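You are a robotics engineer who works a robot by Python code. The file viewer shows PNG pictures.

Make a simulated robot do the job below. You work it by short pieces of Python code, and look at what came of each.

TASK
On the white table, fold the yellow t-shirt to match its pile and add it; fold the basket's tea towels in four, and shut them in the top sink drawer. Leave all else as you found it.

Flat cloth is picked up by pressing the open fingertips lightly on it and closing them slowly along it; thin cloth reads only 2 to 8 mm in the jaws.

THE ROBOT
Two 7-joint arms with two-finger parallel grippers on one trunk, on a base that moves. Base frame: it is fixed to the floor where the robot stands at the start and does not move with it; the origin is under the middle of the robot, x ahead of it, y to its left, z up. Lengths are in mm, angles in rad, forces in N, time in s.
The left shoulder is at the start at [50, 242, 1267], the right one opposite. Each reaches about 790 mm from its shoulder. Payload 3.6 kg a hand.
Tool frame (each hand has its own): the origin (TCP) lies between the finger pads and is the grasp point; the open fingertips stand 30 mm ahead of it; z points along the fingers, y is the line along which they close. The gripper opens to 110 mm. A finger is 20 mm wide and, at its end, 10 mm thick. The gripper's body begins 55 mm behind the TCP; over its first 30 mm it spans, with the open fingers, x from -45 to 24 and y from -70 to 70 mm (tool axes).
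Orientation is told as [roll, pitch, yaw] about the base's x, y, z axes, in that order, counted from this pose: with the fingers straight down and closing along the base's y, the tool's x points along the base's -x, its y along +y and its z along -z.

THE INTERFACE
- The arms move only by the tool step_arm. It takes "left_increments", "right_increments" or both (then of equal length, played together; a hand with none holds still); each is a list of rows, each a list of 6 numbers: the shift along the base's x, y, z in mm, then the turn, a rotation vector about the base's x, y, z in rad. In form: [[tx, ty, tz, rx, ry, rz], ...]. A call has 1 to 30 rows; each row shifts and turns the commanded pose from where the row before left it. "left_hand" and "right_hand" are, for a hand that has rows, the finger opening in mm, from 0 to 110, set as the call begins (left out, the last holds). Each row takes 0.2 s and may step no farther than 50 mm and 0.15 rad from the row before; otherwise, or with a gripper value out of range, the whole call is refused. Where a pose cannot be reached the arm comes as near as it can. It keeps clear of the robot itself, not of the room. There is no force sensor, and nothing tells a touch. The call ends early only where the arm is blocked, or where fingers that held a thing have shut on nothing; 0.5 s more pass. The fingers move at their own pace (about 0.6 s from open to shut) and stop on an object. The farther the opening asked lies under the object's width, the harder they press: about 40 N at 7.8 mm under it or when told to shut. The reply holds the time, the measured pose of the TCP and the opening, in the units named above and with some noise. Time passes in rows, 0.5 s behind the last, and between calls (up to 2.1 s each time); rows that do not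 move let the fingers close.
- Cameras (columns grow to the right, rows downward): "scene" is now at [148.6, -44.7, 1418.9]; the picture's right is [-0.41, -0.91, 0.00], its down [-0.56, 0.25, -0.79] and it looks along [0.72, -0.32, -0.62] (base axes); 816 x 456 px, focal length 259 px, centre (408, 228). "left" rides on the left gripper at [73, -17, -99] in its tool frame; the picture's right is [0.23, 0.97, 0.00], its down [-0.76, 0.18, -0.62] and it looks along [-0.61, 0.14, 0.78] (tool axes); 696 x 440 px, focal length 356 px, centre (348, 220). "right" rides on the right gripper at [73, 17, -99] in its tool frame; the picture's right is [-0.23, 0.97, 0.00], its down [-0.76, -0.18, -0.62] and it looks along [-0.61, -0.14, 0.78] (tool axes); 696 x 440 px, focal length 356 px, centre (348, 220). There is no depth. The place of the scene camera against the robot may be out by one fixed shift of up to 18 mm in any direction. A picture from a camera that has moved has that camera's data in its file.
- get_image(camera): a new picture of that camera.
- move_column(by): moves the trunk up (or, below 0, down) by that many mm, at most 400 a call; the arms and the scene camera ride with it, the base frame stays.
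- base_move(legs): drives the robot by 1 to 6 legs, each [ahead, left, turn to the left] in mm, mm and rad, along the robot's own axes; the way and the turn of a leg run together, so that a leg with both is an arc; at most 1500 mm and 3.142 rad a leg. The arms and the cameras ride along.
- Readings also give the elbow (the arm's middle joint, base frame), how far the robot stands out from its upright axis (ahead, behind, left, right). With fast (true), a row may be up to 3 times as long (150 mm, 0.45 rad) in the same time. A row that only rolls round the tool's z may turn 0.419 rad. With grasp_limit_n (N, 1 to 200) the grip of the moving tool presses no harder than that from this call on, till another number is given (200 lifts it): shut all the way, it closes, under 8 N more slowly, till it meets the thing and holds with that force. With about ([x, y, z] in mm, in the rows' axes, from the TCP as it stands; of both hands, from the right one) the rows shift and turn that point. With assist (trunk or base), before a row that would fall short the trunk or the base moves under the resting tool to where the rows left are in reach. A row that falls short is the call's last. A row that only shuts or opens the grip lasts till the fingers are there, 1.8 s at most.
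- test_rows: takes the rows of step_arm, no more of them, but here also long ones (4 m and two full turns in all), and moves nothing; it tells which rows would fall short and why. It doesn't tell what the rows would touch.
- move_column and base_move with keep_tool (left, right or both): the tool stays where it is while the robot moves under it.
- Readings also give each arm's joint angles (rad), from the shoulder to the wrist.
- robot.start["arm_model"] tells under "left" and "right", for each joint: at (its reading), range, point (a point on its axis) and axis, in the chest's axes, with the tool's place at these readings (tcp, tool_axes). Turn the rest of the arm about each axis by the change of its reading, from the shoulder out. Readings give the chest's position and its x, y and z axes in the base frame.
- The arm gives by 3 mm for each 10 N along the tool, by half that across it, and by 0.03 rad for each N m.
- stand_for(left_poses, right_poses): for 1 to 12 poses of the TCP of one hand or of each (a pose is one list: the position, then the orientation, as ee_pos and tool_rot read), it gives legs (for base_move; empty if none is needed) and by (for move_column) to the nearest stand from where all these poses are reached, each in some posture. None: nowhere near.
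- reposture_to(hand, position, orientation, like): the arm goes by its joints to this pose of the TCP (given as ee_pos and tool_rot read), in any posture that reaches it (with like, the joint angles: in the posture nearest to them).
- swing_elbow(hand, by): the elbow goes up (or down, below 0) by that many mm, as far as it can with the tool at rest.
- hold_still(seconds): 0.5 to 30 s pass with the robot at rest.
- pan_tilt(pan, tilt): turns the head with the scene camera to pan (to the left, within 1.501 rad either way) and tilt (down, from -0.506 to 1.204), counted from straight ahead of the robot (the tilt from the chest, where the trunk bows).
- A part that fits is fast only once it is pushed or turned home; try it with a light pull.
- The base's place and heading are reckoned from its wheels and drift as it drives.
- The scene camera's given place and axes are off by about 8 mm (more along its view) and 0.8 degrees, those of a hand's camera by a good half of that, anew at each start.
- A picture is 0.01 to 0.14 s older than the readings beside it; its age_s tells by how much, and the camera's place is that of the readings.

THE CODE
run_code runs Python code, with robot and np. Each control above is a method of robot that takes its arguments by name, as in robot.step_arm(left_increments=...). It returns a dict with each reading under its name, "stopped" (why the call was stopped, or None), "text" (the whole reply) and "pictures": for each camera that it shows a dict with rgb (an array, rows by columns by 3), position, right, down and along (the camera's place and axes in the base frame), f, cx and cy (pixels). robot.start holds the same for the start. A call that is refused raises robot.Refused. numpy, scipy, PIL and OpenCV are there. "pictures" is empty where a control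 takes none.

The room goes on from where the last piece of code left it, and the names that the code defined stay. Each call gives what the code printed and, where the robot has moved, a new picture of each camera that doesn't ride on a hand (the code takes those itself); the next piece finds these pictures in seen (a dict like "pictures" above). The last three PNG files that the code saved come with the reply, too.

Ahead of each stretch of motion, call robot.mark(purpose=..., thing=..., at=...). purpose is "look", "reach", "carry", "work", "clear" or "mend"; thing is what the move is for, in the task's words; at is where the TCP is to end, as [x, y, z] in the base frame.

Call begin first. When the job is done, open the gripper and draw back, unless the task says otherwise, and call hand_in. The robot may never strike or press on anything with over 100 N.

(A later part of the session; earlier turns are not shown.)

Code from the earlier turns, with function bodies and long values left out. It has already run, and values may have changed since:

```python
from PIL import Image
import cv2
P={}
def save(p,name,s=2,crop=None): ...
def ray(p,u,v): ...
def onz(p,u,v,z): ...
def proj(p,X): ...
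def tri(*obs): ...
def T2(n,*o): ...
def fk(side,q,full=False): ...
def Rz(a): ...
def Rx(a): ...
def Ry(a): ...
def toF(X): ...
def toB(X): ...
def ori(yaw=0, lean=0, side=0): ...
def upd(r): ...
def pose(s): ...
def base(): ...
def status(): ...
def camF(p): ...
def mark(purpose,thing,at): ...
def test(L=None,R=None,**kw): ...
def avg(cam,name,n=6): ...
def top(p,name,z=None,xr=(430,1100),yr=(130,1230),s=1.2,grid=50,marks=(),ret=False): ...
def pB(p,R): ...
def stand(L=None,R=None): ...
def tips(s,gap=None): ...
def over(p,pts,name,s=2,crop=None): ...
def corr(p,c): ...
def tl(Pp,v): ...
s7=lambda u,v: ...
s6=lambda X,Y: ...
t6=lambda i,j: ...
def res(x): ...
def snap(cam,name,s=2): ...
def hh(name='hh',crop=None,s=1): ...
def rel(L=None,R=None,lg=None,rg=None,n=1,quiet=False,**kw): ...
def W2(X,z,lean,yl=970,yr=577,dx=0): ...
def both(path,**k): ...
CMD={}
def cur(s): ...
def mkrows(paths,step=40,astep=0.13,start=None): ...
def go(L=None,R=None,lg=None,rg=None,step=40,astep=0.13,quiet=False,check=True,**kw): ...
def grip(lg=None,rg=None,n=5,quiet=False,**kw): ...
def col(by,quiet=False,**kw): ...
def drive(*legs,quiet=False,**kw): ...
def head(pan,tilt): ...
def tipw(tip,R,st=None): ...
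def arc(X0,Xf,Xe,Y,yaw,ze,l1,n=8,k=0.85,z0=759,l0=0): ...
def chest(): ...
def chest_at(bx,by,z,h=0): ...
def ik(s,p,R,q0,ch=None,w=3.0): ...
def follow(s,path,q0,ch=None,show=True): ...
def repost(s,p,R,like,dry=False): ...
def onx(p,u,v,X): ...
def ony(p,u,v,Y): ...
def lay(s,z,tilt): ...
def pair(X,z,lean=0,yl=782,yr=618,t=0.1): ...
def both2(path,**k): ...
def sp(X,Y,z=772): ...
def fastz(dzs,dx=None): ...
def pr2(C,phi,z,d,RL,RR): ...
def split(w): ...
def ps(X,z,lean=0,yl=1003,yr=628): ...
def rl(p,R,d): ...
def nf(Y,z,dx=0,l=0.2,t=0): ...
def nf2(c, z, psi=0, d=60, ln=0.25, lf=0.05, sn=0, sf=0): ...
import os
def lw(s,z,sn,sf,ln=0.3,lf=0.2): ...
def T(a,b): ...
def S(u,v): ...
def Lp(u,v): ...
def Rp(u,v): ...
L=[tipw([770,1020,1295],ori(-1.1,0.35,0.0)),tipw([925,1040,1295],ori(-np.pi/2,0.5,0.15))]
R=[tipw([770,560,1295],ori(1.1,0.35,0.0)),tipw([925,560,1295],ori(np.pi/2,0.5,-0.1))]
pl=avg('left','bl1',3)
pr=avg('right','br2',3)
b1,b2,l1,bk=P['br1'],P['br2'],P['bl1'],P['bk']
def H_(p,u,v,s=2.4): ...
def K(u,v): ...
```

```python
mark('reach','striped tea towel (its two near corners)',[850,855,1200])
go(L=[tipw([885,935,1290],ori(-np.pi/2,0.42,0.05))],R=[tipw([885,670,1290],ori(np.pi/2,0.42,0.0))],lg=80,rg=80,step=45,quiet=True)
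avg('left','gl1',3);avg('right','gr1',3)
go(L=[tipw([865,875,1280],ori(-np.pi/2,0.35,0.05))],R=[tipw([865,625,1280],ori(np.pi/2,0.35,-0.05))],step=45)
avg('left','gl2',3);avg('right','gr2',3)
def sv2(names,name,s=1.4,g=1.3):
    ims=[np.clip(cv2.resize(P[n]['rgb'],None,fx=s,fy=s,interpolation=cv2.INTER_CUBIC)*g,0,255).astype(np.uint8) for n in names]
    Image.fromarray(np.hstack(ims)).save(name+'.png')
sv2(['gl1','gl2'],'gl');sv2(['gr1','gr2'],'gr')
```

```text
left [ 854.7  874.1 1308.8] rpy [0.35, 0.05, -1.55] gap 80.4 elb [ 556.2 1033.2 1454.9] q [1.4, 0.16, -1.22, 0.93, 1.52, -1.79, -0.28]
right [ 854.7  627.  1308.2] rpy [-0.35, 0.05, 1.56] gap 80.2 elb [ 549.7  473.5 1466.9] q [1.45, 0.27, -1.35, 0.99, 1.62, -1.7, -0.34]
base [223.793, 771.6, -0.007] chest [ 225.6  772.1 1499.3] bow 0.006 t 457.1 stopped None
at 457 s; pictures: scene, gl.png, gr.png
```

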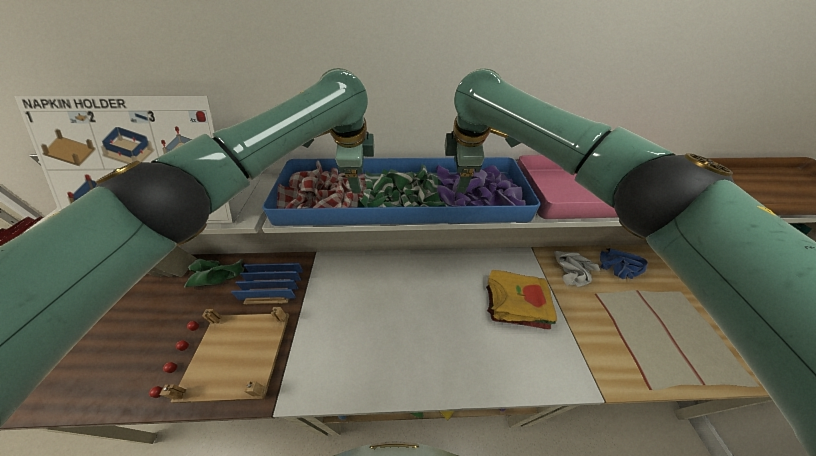

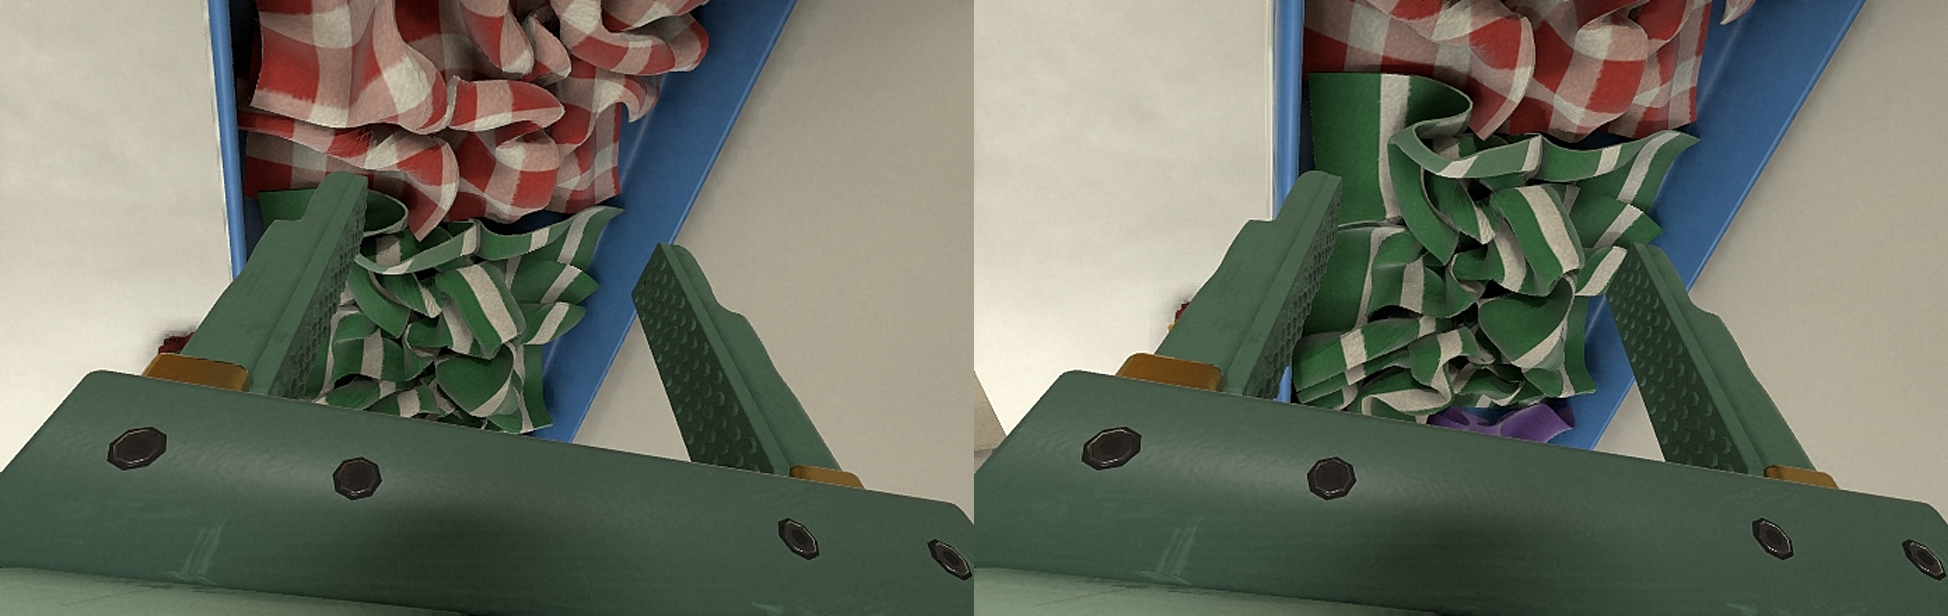

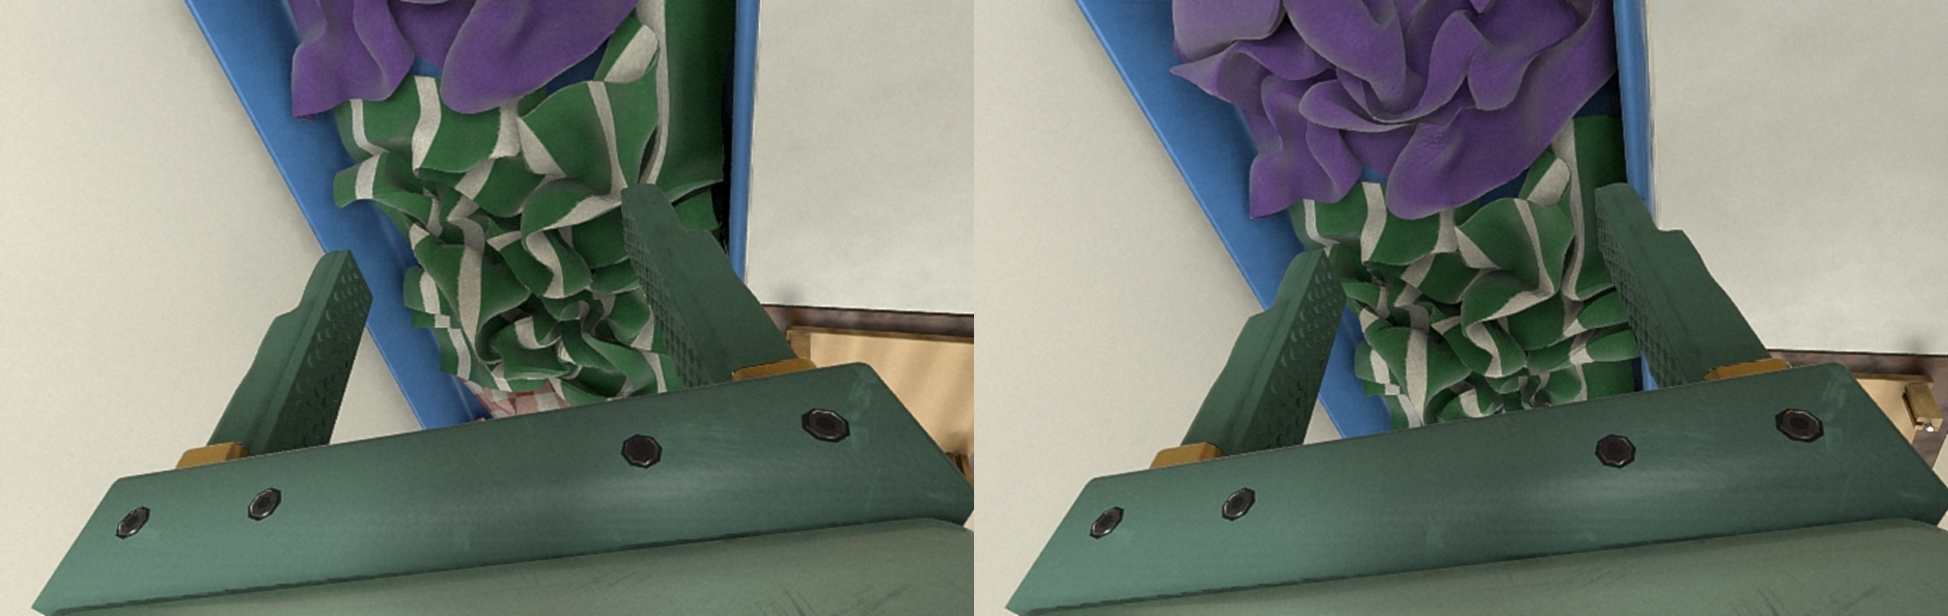

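```python
def A(n,u,v): return (P[n],(u-(974 if n.endswith('2') else 0))/1.4,v/1.4)
print('gNL corner',tri(A('gl1',259,192),A('gl2',1309,73),H_(b2,1395,595)))
print('gNL stripe end',tri(A('gl2',1381,73),H_(b2,1290,595)))
print('gNL crease at stripe',tri(A('gl2',1385,226),H_(b2,1280,465)))
print('red NR corner',tri(A('gl1',247,160),A('gl2',1303,60),H_(b2,1417,583)))
print('red pleat',tri(A('gl1',252,105),H_(l1,212,625)))
print('gNR stripe end',tri(A('gr2',1574,118),H_(b1,1347,440)))
print('gNR corner',tri(A('gr2',1622,117),H_(b1,1455,430)))
print('gNR crest',tri(A('gr2',1572,296),A('gr1',645,196),H_(b1,1315,645)))
print('gNR lump',tri(A('gr2',1565,165),A('gr1',657,38),H_(b1,1335,500)))
print('gNR lump2',tri(A('gr2',1518,198),A('gr1',592,83)))
print('rim',[onz(P['gl2'],(1283-974)/1.4,50/1.4,z).round() for z in(1205,1212,1219)],[onz(P['gr2'],(1635-974)/1.4,80/1.4,z).round() for z in(1205,1212,1219)])
save(P['gr2'],'c1',6,(360,40,500,240));save(P['gr1'],'c2',6,(400,0,540,200));save(b1,'c3',6,(490,130,640,280))
ims=[np.array(Image.open(n+'.png')) for n in('c1','c2','c3')]; h=max(i.shape[0] for i in ims)
Image.fromarray(np.clip(np.hstack([np.pad(i,((0,h-i.shape[0]),(0,0),(0,0))) for i in ims])*1.8,0,255).astype(np.uint8)).resize((1935,900)).save('cc.png')
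for n in('c1','c2','c3'): os.remove(n+'.png')
```

```text
gNL corner (array([ 830.3,  883.3, 1159.3]), [array([-2. ,  0.2]), array([-3.4, -0.4]), array([-4.7, -0.4])])
gNL stripe end (array([ 858.7,  888.9, 1163.8]), [array([-3.7, -0.3]), array([-3. ,  0.1])])
gNL crease at stripe (array([ 866.4,  822.6, 1176.8]), [array([-4.6, -0.1]), array([-5. ,  0.5])])
red NR corner (array([ 826.8,  888.8, 1145.8]), [array([-1.4,  6.1]), array([-7.4, -8.2]), array([-7.8, -1.5])])
red pleat (array([ 827.1,  932.9, 1189.4]), [array([-1.5, -0.8]), array([1.5, 0.3])])
gNR stripe end (array([ 850.9,  623.5, 1178.8]), [array([-1.8,  1.8]), array([ 2.1, -1.3])])
gNR corner (array([ 830. ,  626.3, 1170.6]), [array([ 1.8, -1.9]), array([-2.4,  1.5])])
gNR crest (array([ 861.6,  721. , 1163.7]), [array([ 2.5, -8.2]), array([ 5.5, -1.6]), array([-8.6,  8.5])])
gNR lump (array([ 854.9,  644.2, 1178.4]), [array([2., 1.]), array([ 0.4, -2.4]), array([-2.4,  0.5])])
gNR lump2 (array([ 884.1,  661.7, 1171.2]), [array([-0.6, -0.1]), array([0.7, 0.1])])
rim [array([ 818.,  900., 1205.]), array([ 817.,  901., 1212.]), array([ 816.,  903., 1219.])] [array([ 822.,  604., 1205.]), array([ 821.,  602., 1212.]), array([ 821.,  600., 1219.])]
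at 457 s; pictures: cc.png
```

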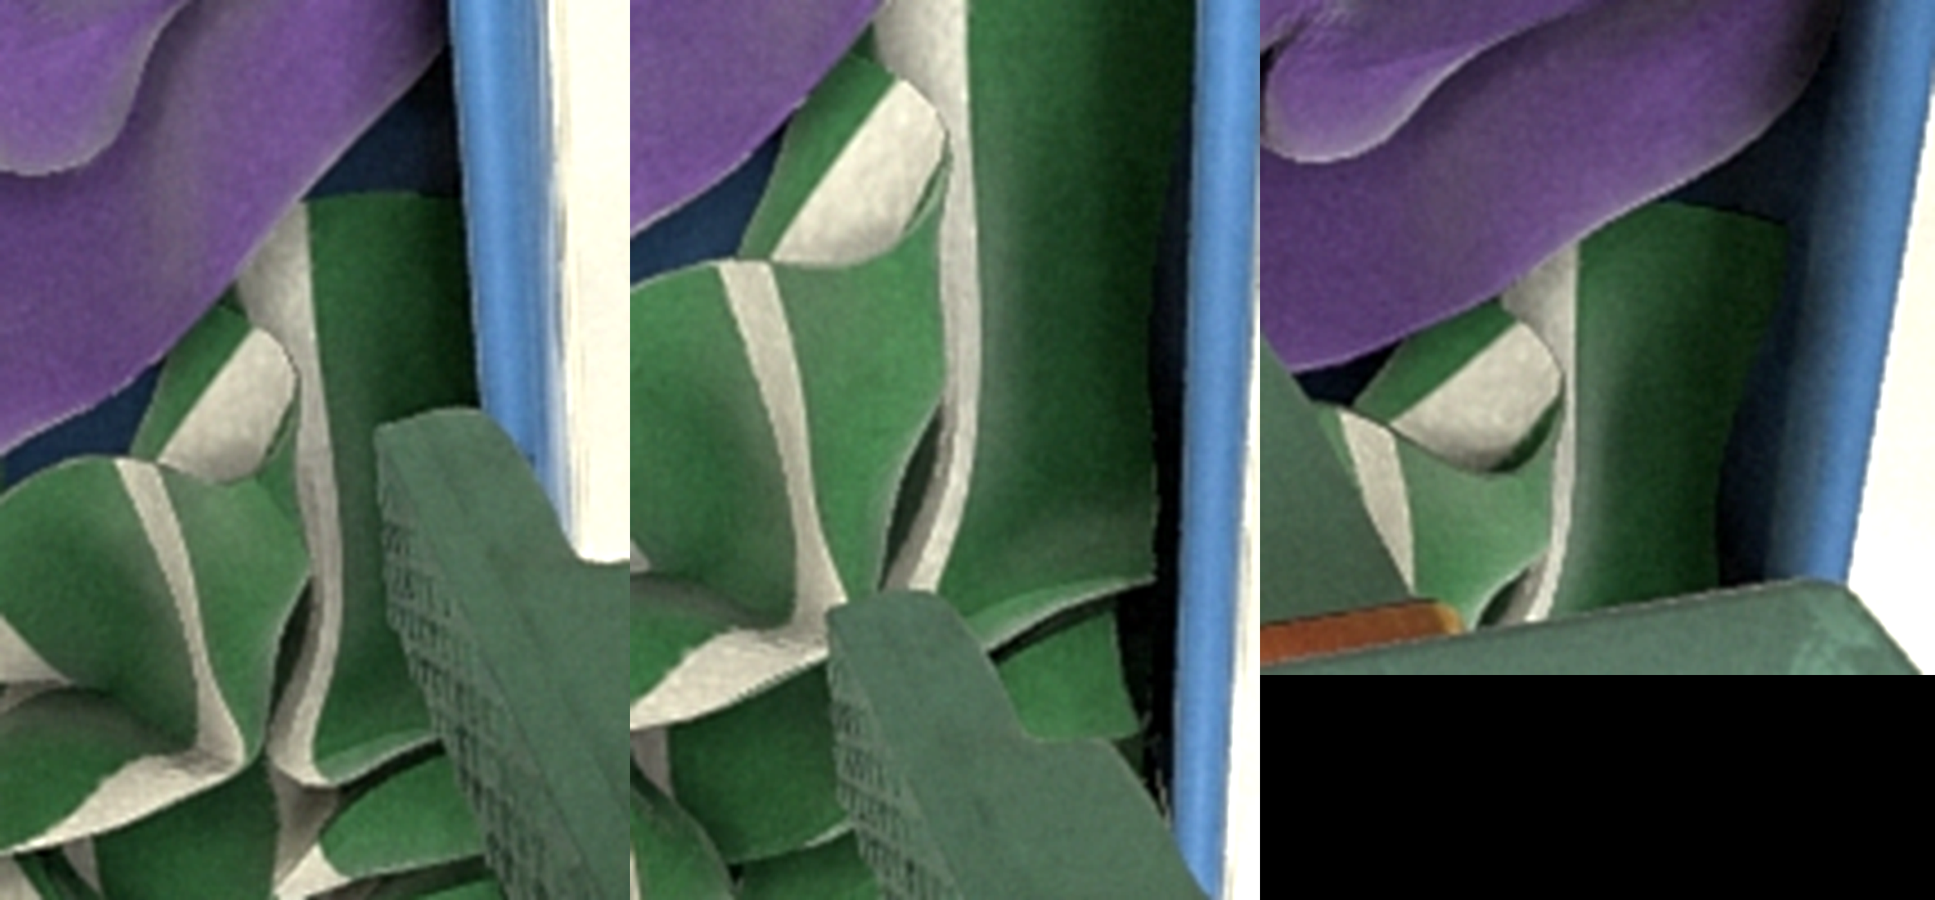

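```python
RL=ori(0,0.15,0);RR=ori(0,0.15,0)
go(L=[tipw([848,866,1300],ori(-0.8,0.25,0)),tipw([843,856,1310],RL)],R=[tipw([850,638,1300],ori(0.8,0.25,0)),tipw([846,649,1310],RR)],lg=28,rg=30,astep=0.145,quiet=True)
col(-95)
hh(s=1.3)
```

```text
left [ 838.3  855.1 1246.3] rpy [0.0, -0.15, -0.0] gap 28.2 elb [ 562.4  986.7 1363.8] q [1.4, -0.01, -0.83, 0.74, 1.55, -2.19, 1.32]
right [ 841.7  647.4 1246.1] rpy [0.0, -0.15, -0.0] gap 30.4 elb [ 561.3  518.  1372.9] q [1.44, 0.11, -1.01, 0.79, 1.71, -2.11, 1.27]
base [223.804, 771.5, -0.007] chest [ 231.2  771.5 1404.8] bow 0.023 t 461.9 stopped None
[-518.0, 245.0]
at 462 s; pictures: scene, hh.png
```

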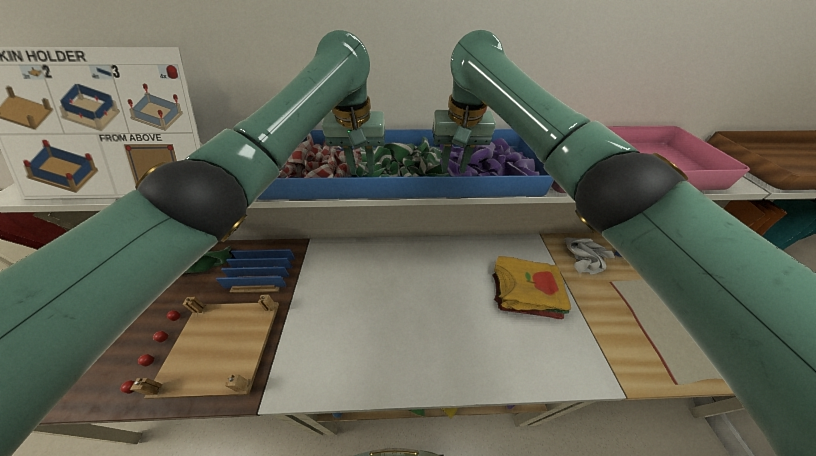

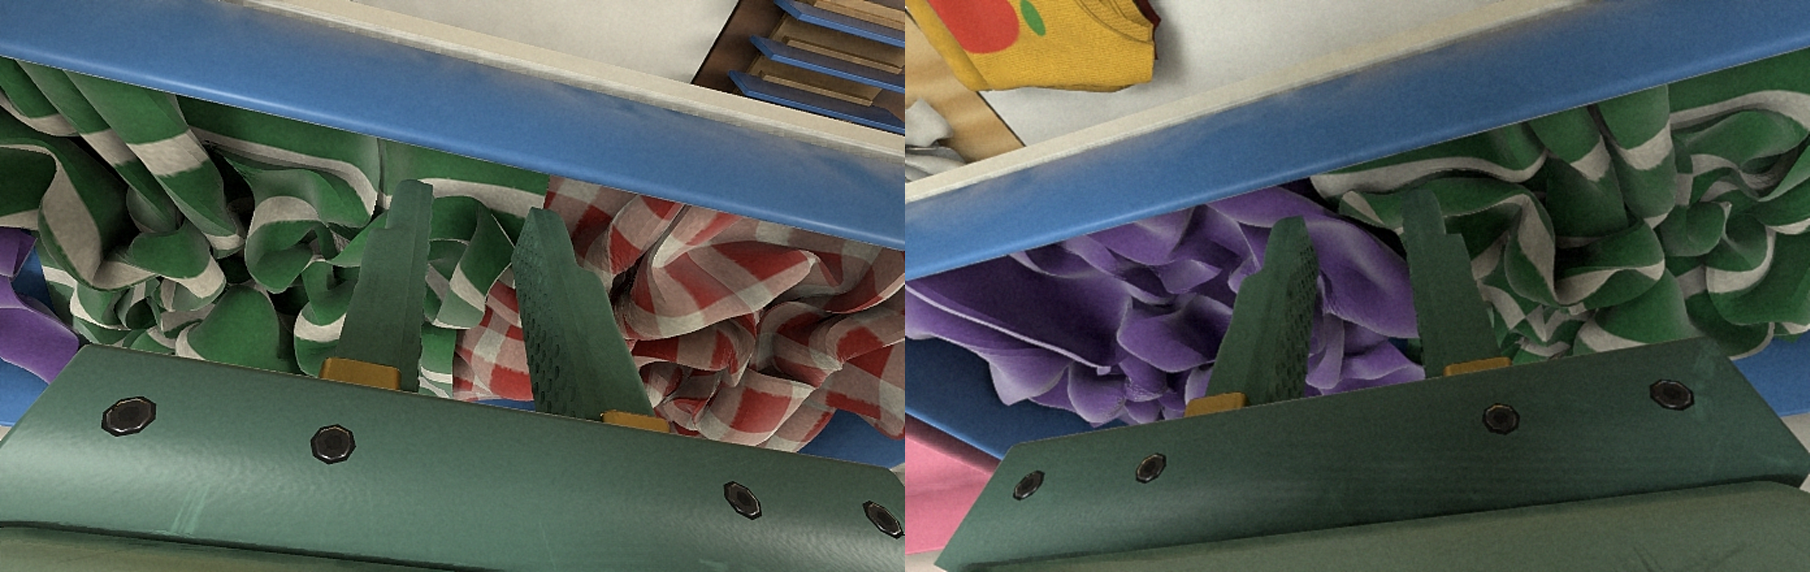

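```python
pl=P['hl'];pr=P['hr']
print('rimL',[onz(pl,u/1.3,v/1.3,1212).round() for u,v in[(300,122),(700,205)]],'rimR',[onz(pr,(u-905)/1.3,v/1.3,1212).round() for u,v in[(1200,205),(1600,102)]])
print('purple edge',[ (onz(pr,(u-905)/1.3,v/1.3,1195).round()) for u,v in[(1320,205),(1380,230),(1410,260)]])
over(pl,[(x,y,z) for x in(833,853) for y in(842,870,880) for z in(1160,)],'o1',3,(200,60,560,260))
over(pr,[(x,y,z) for x in(836,856) for y in(624,634,664) for z in(1178,1195)],'o2',3,(200,60,560,260))
```

```text
rimL [array([ 825.,  803., 1212.]), array([ 823.,  918., 1212.])] rimR [array([ 827.,  601., 1212.]), array([ 823.,  720., 1212.])]
purple edge [array([ 849.,  633., 1195.]), array([ 866.,  652., 1195.]), array([ 885.,  661., 1195.])]
at 462 s; pictures: o1.png, o2.png
```

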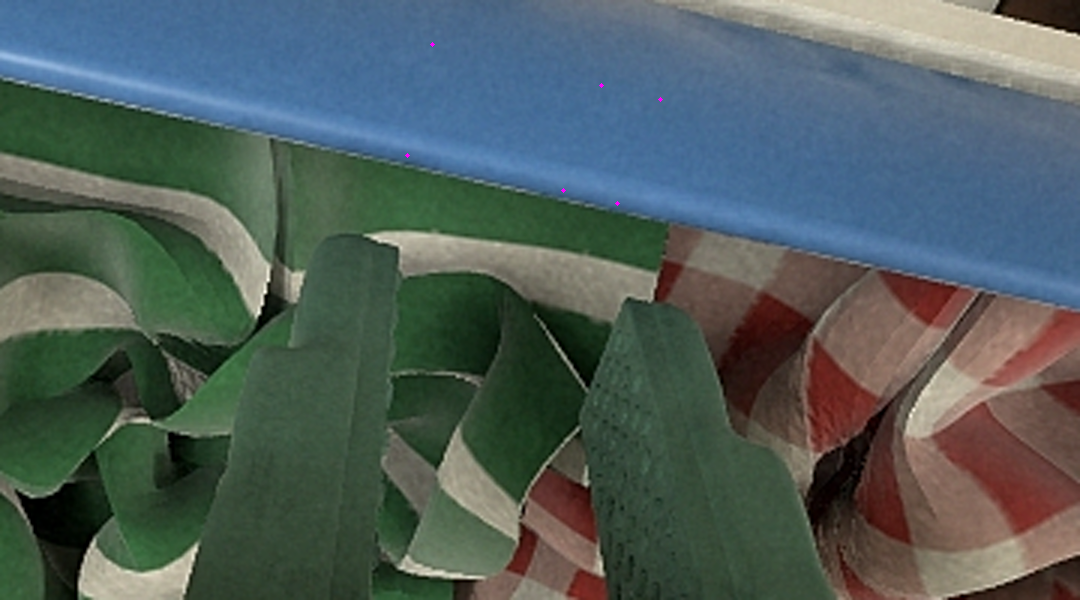

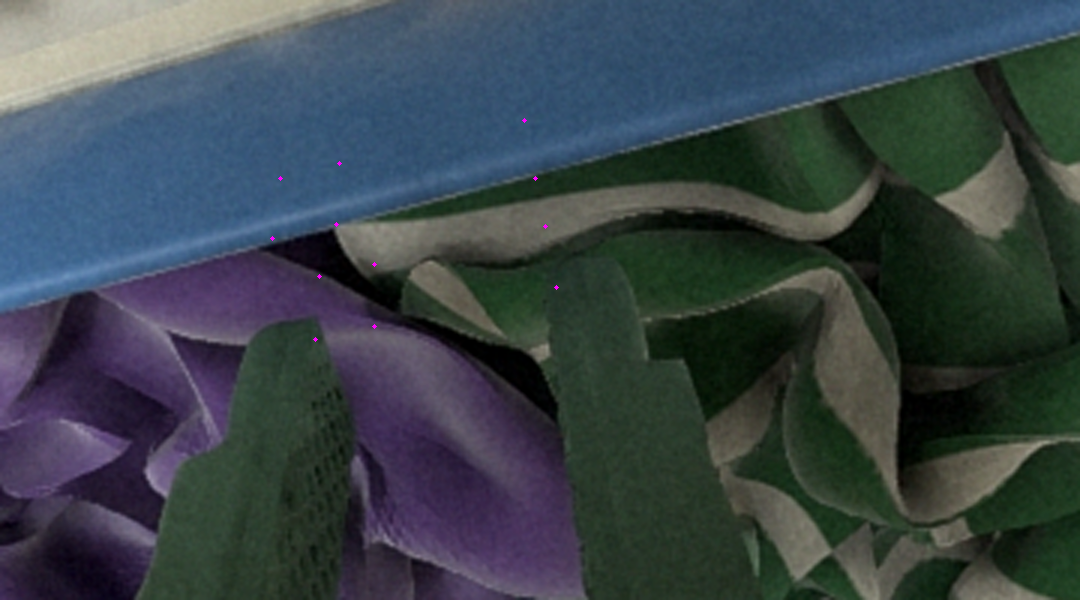

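```python
go(L=[tipw([845,857,1185],RL),tipw([845,857,1160],RL,10)],R=[tipw([846,654,1185],RR),tipw([846,654,1160],RR,10)],step=16)
go(L=[tipw([845,857,1152],RL)],R=[tipw([846,654,1152],RR)],step=4)
print(CMD['left'][0],CMD['right'][0])
hh(s=1.3)
```

```text
left [ 839.9  857.6 1195.6] rpy [0.0, -0.15, -0.0] gap 28.2 elb [ 558.2  988.3 1339.1] q [1.32, -0.0, -0.86, 0.73, 1.44, -2.04, 1.22]
right [ 839.9  654.3 1194.1] rpy [-0.0, -0.15, 0.0] gap 30.4 elb [ 556.5  523.3 1347. ] q [1.36, 0.09, -1.03, 0.77, 1.6, -1.98, 1.2]
base [223.804, 771.5, -0.007] chest [ 229.3  771.1 1405.1] bow 0.021 t 463.4 stopped None
left [ 839.3  857.2 1195.6] rpy [0.01, -0.16, -0.0] gap 28.2 elb [ 557.3  987.2 1339. ] q [1.32, -0.0, -0.86, 0.72, 1.43, -2.03, 1.21]
right [ 839.6  654.5 1194.1] rpy [-0.01, -0.16, 0.0] gap 30.4 elb [ 557.3  525.6 1347.1] q [1.36, 0.09, -1.03, 0.76, 1.58, -1.96, 1.19]
base [223.804, 771.5, -0.007] chest [ 226.8  771.5 1405.1] bow 0.019 t 464.4 stopped None
[ 840.5  857.  1181.7] [ 841.5  654.  1181.7]
at 464 s; pictures: scene, hh.png
```

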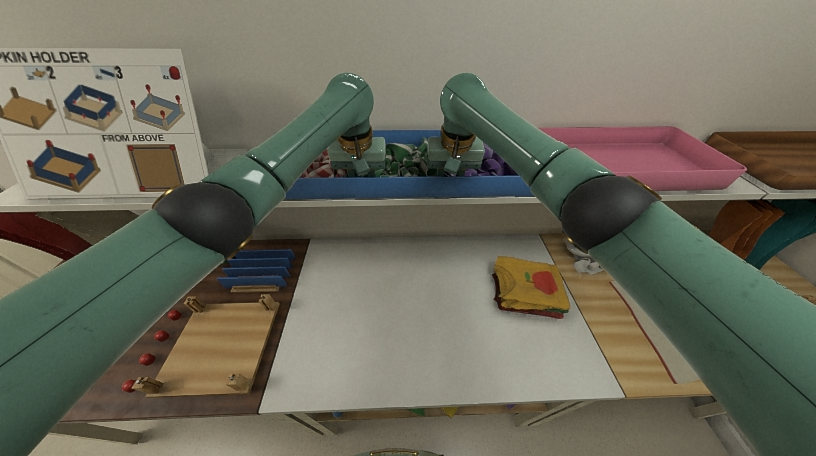

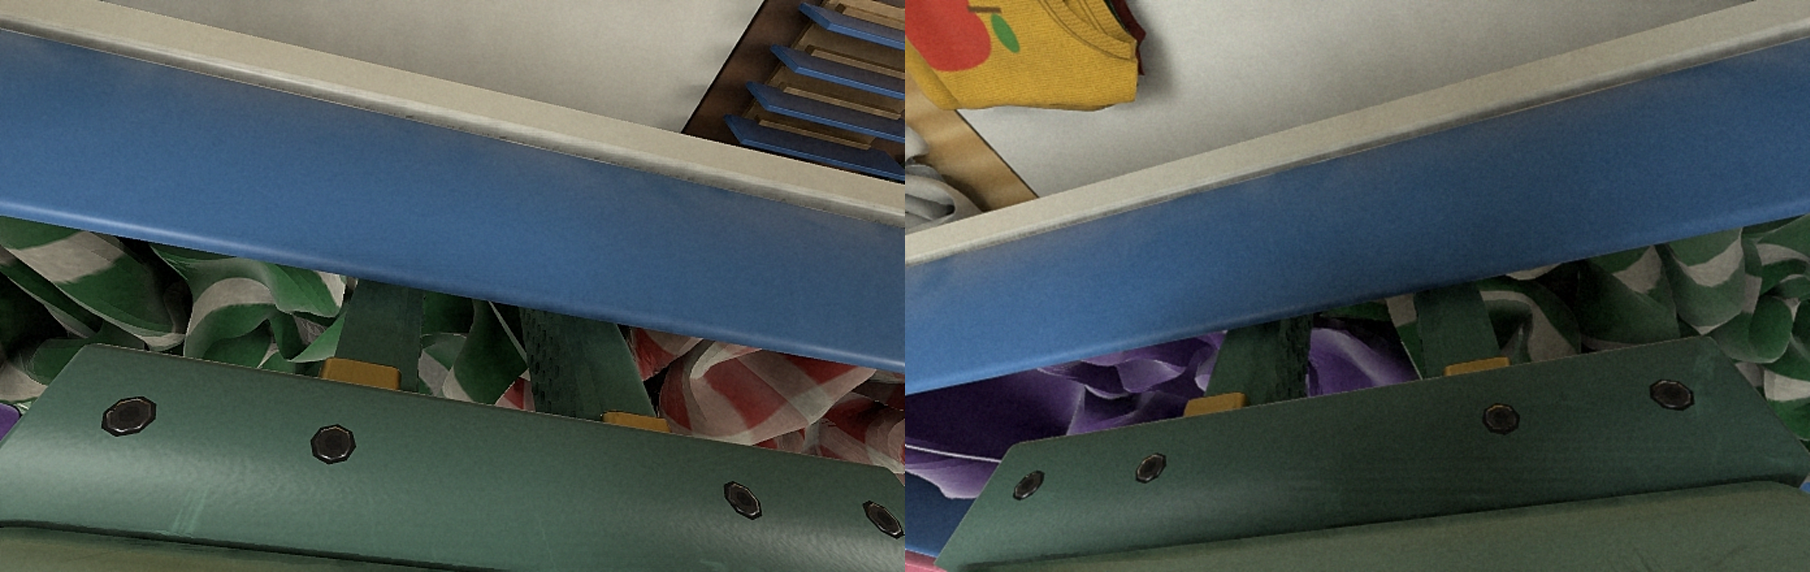

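```python
go(L=[tipw([845,857,1162],RL)],R=[tipw([846,654,1160.5],RR)],step=10,quiet=True)
grip(0,0,n=4,grasp_limit_n=35)
mark('carry','striped tea towel out of the basket',[600,760,1450])
go(L=[tipw([848,857,1190],RL),tipw([850,858,1250],ori(0,0.25,0))],R=[tipw([849,654,1190],RR),tipw([851,653,1250],ori(0,0.25,0))],step=25)
hh(s=1.3)
```

```text
left [ 839.7  857.9 1195.8] rpy [0.0, -0.16, -0.0] gap 0.0 elb [ 557.3  989.2 1338. ] q [1.32, 0.0, -0.85, 0.74, 1.44, -2.05, 1.23]
right [ 840.1  654.4 1194.2] rpy [-0.0, -0.15, 0.0] gap 7.3 elb [ 556.6  523.6 1346.1] q [1.36, 0.09, -1.03, 0.78, 1.6, -1.98, 1.2]
base [223.704, 771.489, -0.007] chest [ 229.8  771.2 1404.7] bow 0.022 t 470.7 stopped None
left [ 843.3  859.  1278.9] rpy [-0.0, -0.25, 0.0] gap 0.0 elb [ 562.8 1000.9 1365. ] q [1.4, 0.04, -0.8, 0.88, 1.53, -2.22, 1.37]
right [ 844.   653.4 1278.5] rpy [-0.0, -0.25, 0.0] gap 1.9 elb [ 560.4  507.7 1377.9] q [1.46, 0.14, -0.99, 0.92, 1.68, -2.12, 1.34]
base [223.704, 771.489, -0.007] chest [ 231.5  771.4 1404.8] bow 0.023 t 472.2 stopped None
at 472 s; pictures: scene, hh.png
```

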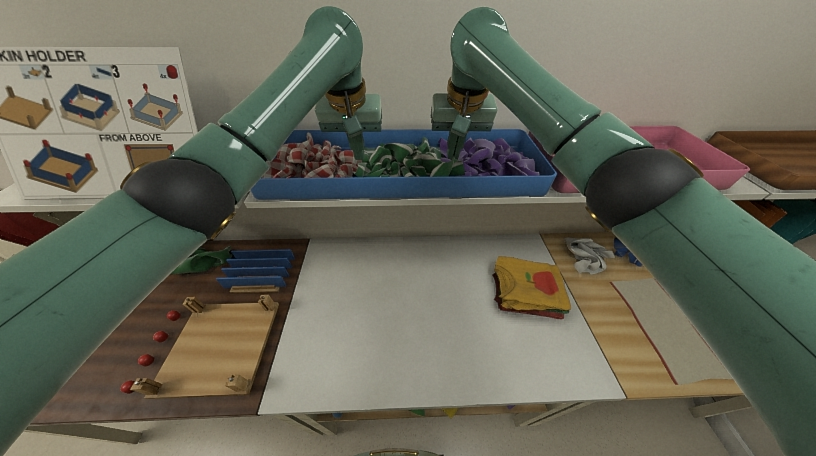

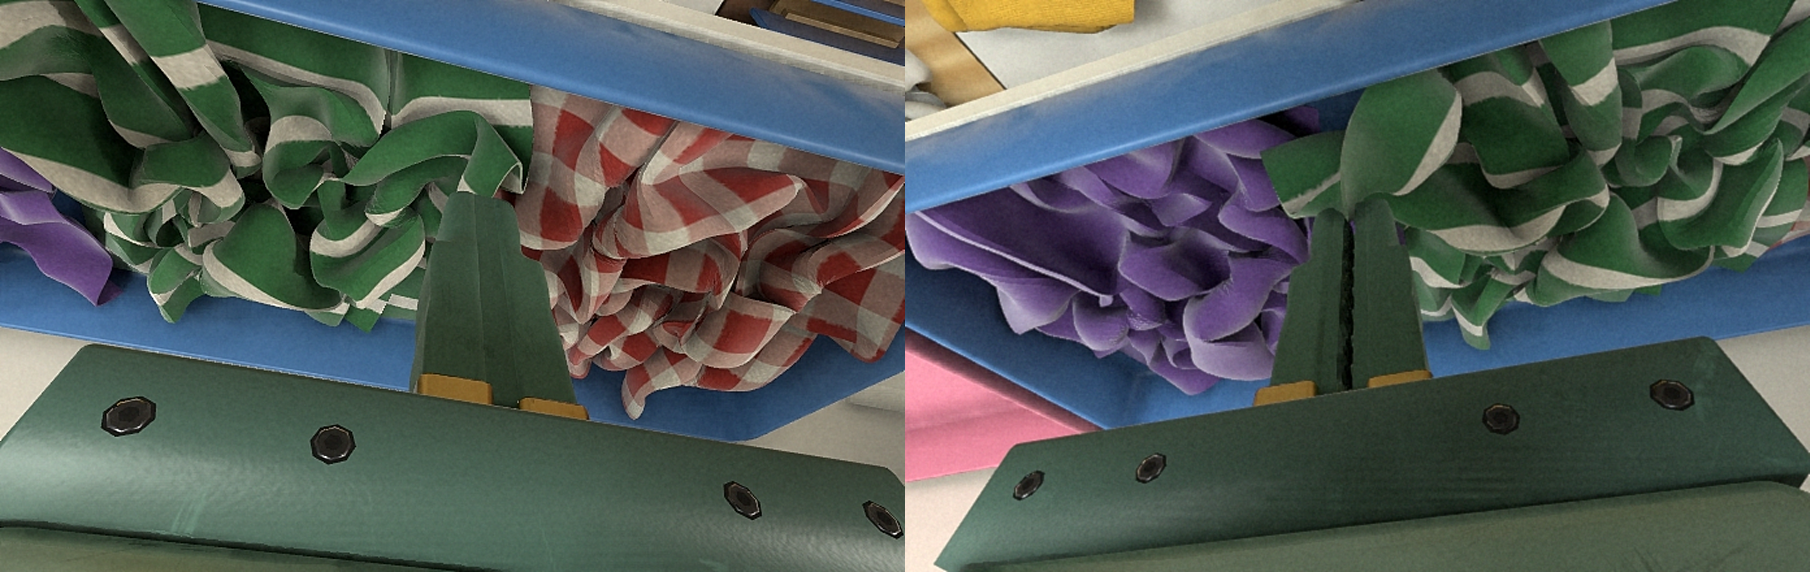

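```python
mark('mend','striped tea towel (left corner missed)',[841,851,1195])
go(L=[tipw([847,851,1200],RL),tipw([846,851,1172],RL,20),tipw([846,851,1161],RL,8)],lg=46,step=25,grasp_limit_n=200)
grip(0,None,n=4,grasp_limit_n=35)
go(L=[tipw([848,852,1190],RL),tipw([850,855,1250],ori(0,0.25,0))],step=25)
hh(s=1.3)
```

```text
left [ 841.8  851.  1195.9] rpy [-0.0, -0.16, -0.0] gap 46.1 elb [ 556.7  982.1 1338.9] q [1.32, -0.02, -0.84, 0.71, 1.42, -2.03, 1.21]
right [ 841.9  653.4 1278.6] rpy [-0.0, -0.25, 0.0] gap 1.9 elb [ 560.4  507.7 1377.9] q [1.46, 0.14, -0.99, 0.92, 1.68, -2.12, 1.34]
base [223.704, 771.489, -0.007] chest [ 230.1  771.3 1405.1] bow 0.022 t 473.8 stopped None
left [ 841.7  849.9 1196. ] rpy [-0.01, -0.15, -0.0] gap 1.9 elb [ 556.8  981.1 1340.9] q [1.32, -0.03, -0.83, 0.7, 1.42, -2.03, 1.2]
right [ 842.   652.9 1278.4] rpy [-0.0, -0.25, 0.0] gap 1.9 elb [ 560.4  507.7 1377.9] q [1.46, 0.14, -0.99, 0.92, 1.68, -2.12, 1.34]
base [223.704, 771.489, -0.007] chest [ 230.2  770.9 1404.9] bow 0.022 t 475.9 stopped None
left [ 843.4  856.1 1278.9] rpy [-0.0, -0.25, -0.0] gap 1.7 elb [ 562.3  996.8 1362.9] q [1.4, 0.02, -0.78, 0.88, 1.51, -2.23, 1.37]
right [ 843.4  653.5 1277.7] rpy [-0.0, -0.25, 0.0] gap 1.9 elb [ 560.4  507.7 1377.9] q [1.46, 0.14, -0.99, 0.92, 1.68, -2.12, 1.34]
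base [223.704, 771.489, -0.007] chest [ 231.8  771.4 1404.7] bow 0.023 t 477.5 stopped None
at 478 s; pictures: scene, hh.png
```

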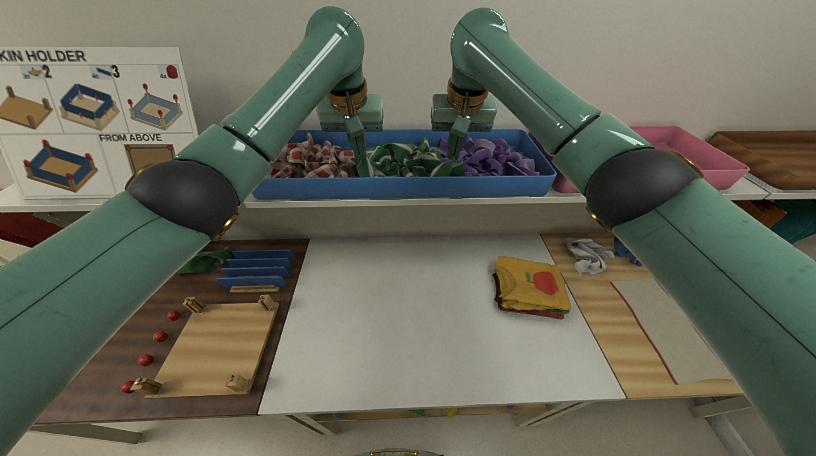

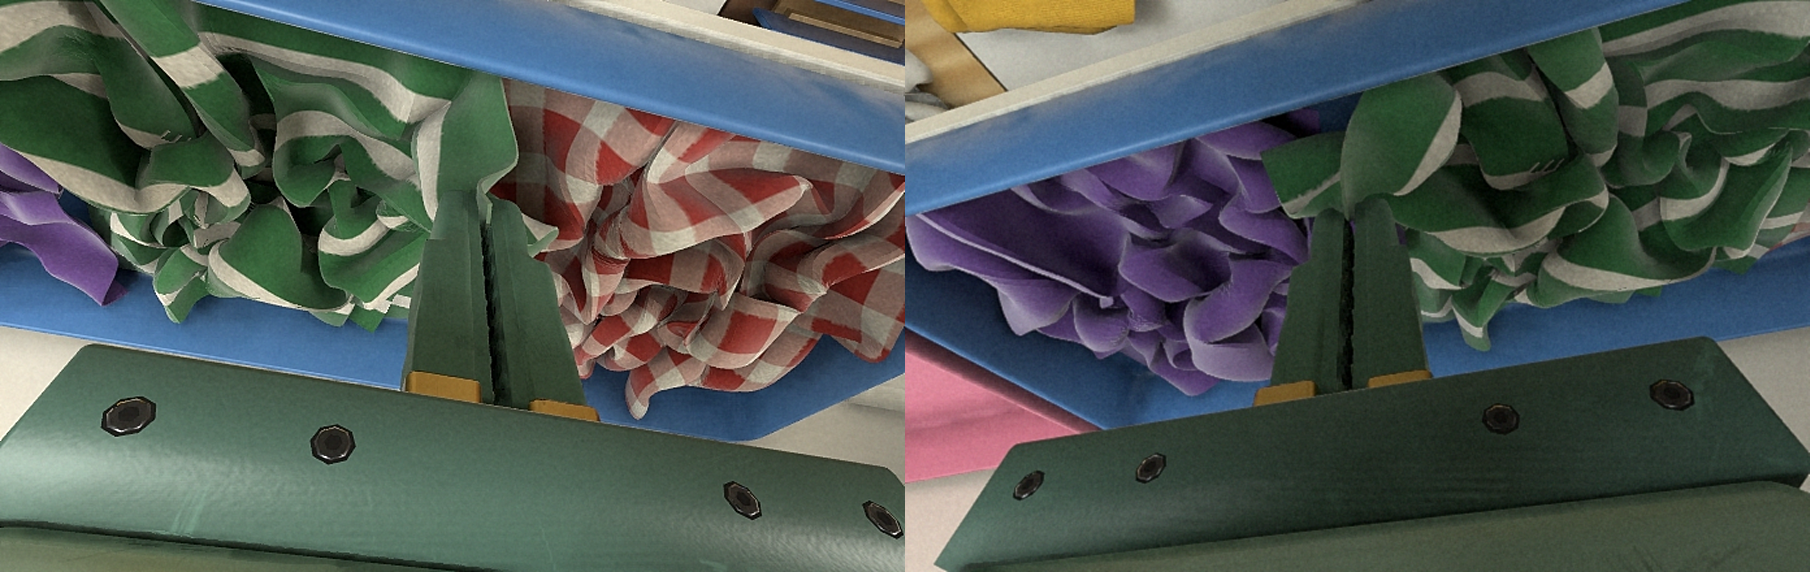

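```python
mark('carry','striped tea towel out of the basket',[640,760,1560])
go(L=[tipw([835,880,1340],ori(0,0.3,0))],R=[tipw([835,630,1340],ori(0,0.3,0))],step=30,quiet=True)
col(200)
hh(s=1.3)
p=snap('scene','sc',2)
```

```text
left [ 826.9  881.3 1567.7] rpy [-0.0, -0.3, 0.0] gap 1.7 elb [ 555.8 1037.4 1632. ] q [1.61, 0.17, -1.04, 0.96, 1.87, -2.24, 1.48]
right [ 825.4  631.1 1566.7] rpy [-0.0, -0.3, -0.0] gap 1.9 elb [ 547.5  477.1 1643.1] q [1.66, 0.25, -1.18, 0.99, 1.95, -2.15, 1.41]
base [223.704, 771.489, -0.007] chest [ 224.   771.3 1604.8] bow 0.001 t 482.5 stopped None
[-718.0, 45.0]
at 485 s; pictures: scene, hh.png, sc.png
```

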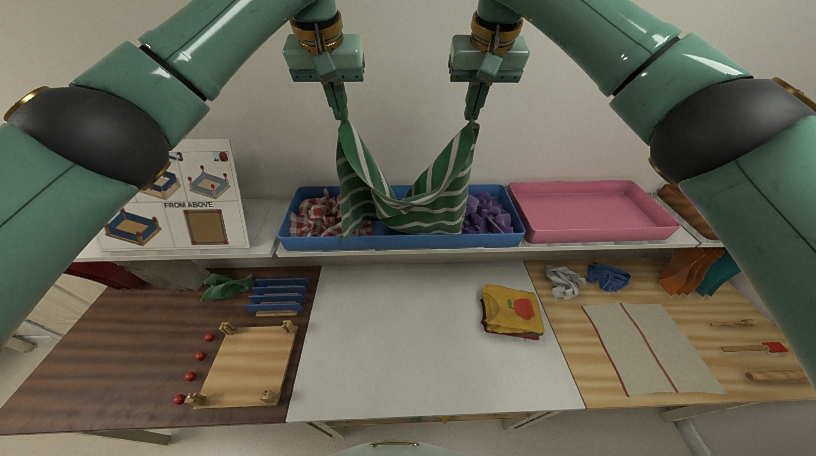

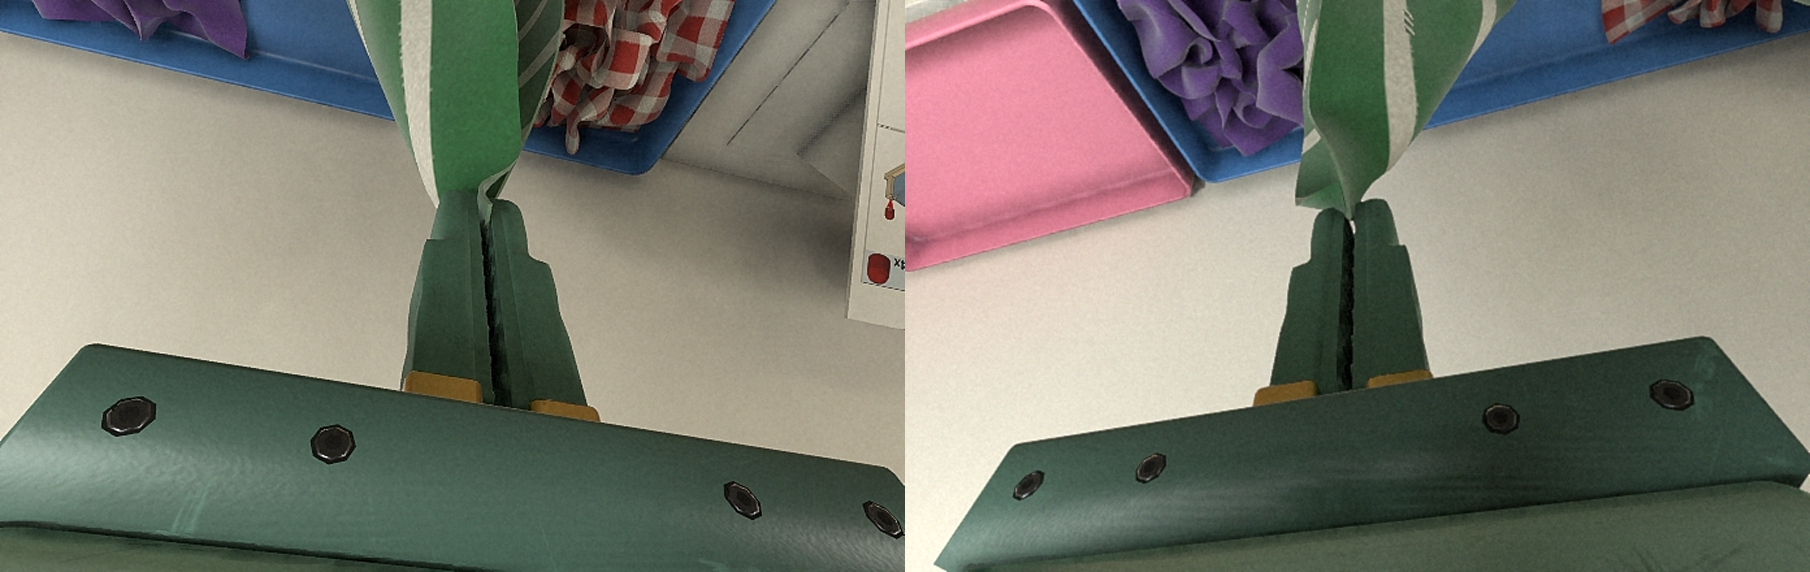

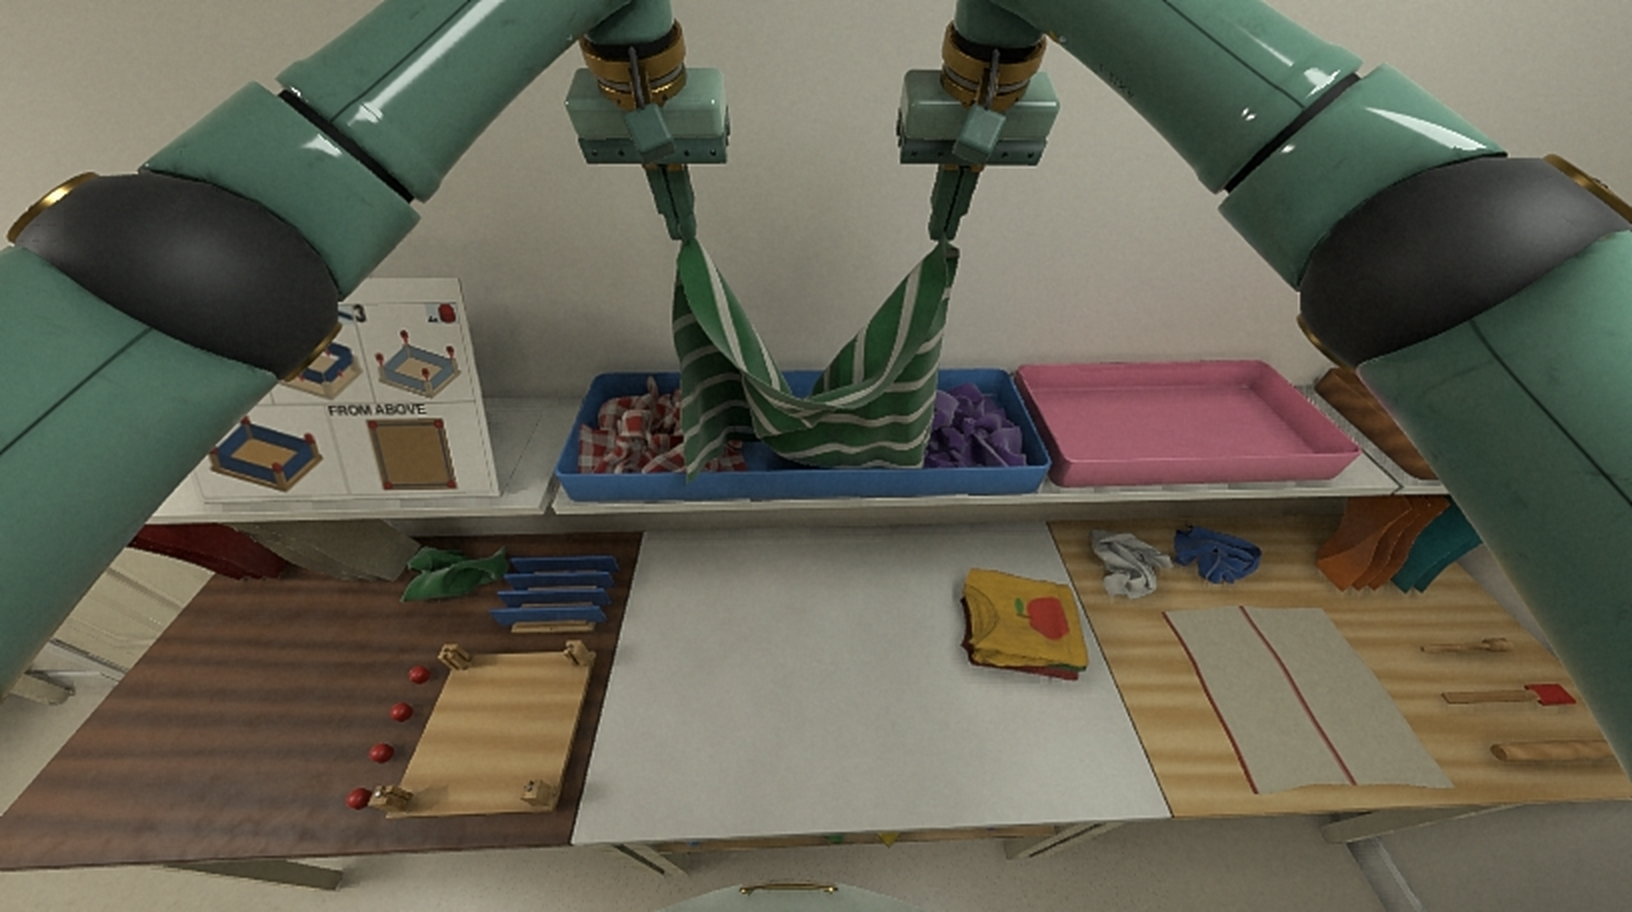

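```python
p=P['sc']
for X in(810,835): 
    pts=[onx(p,u/2,v/2,X) for u,v in[(688,240),(715,290),(745,345),(775,385),(812,402),(860,385),(900,320),(925,275),(944,242)]]
    print(X,np.round(pts).tolist(),sum(np.linalg.norm(pts[i+1]-pts[i]) for i in range(len(pts)-1)),onx(p,688/2,482/2,X).round(),onx(p,922/2,467/2,X).round())
def sbs(X,z,w,Y=790,lean=0.3,t=0.0,psi=0,yaw=0):
    V=Rz(psi)@np.array([0,1.,0]); c=np.array([X,Y,z],float)
    return tipw(c+V*w/2,Rz(psi)@ori(-yaw,lean,-t)),tipw(c-V*w/2,Rz(psi)@ori(yaw,lean,t))
go(**split([sbs(780,1555,290,765),sbs(650,1530,400,790,lean=0.2)]),step=30)
p=snap('scene','sc',2)
```

```text
810 [[810.0, 869.0, 1542.0], [810.0, 851.0, 1492.0], [810.0, 827.0, 1427.0], [810.0, 798.0, 1372.0], [810.0, 755.0, 1346.0], [810.0, 699.0, 1372.0], [810.0, 663.0, 1457.0], [810.0, 644.0, 1507.0], [810.0, 632.0, 1540.0]] 476.75633893712774 [ 810.  927. 1202.] [ 810.  604. 1230.]
835 [[835.0, 875.0, 1531.0], [835.0, 856.0, 1478.0], [835.0, 831.0, 1410.0], [835.0, 800.0, 1352.0], [835.0, 754.0, 1325.0], [835.0, 696.0, 1352.0], [835.0, 658.0, 1442.0], [835.0, 638.0, 1495.0], [835.0, 625.0, 1529.0]] 501.7668424923417 [ 835.  936. 1174.] [ 835.  596. 1203.]
left [ 642.4  990.4 1560. ] rpy [0.0, -0.2, -0.0] gap 1.7 elb [ 473.2 1224.5 1637.9] q [1.68, 0.84, -1.23, 1.94, 2.48, -2.35, 1.98]
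right [ 643.   590.2 1561.1] rpy [0.0, -0.2, -0.0] gap 1.9 elb [ 485.8  341.6 1659. ] q [1.76, 0.73, -1.34, 1.91, 2.44, -2.23, 1.98]
base [223.704, 771.489, -0.007] chest [ 223.1  771.4 1604.6] bow 0.001 t 489.0 stopped None
at 490 s; pictures: scene, sc.png
```

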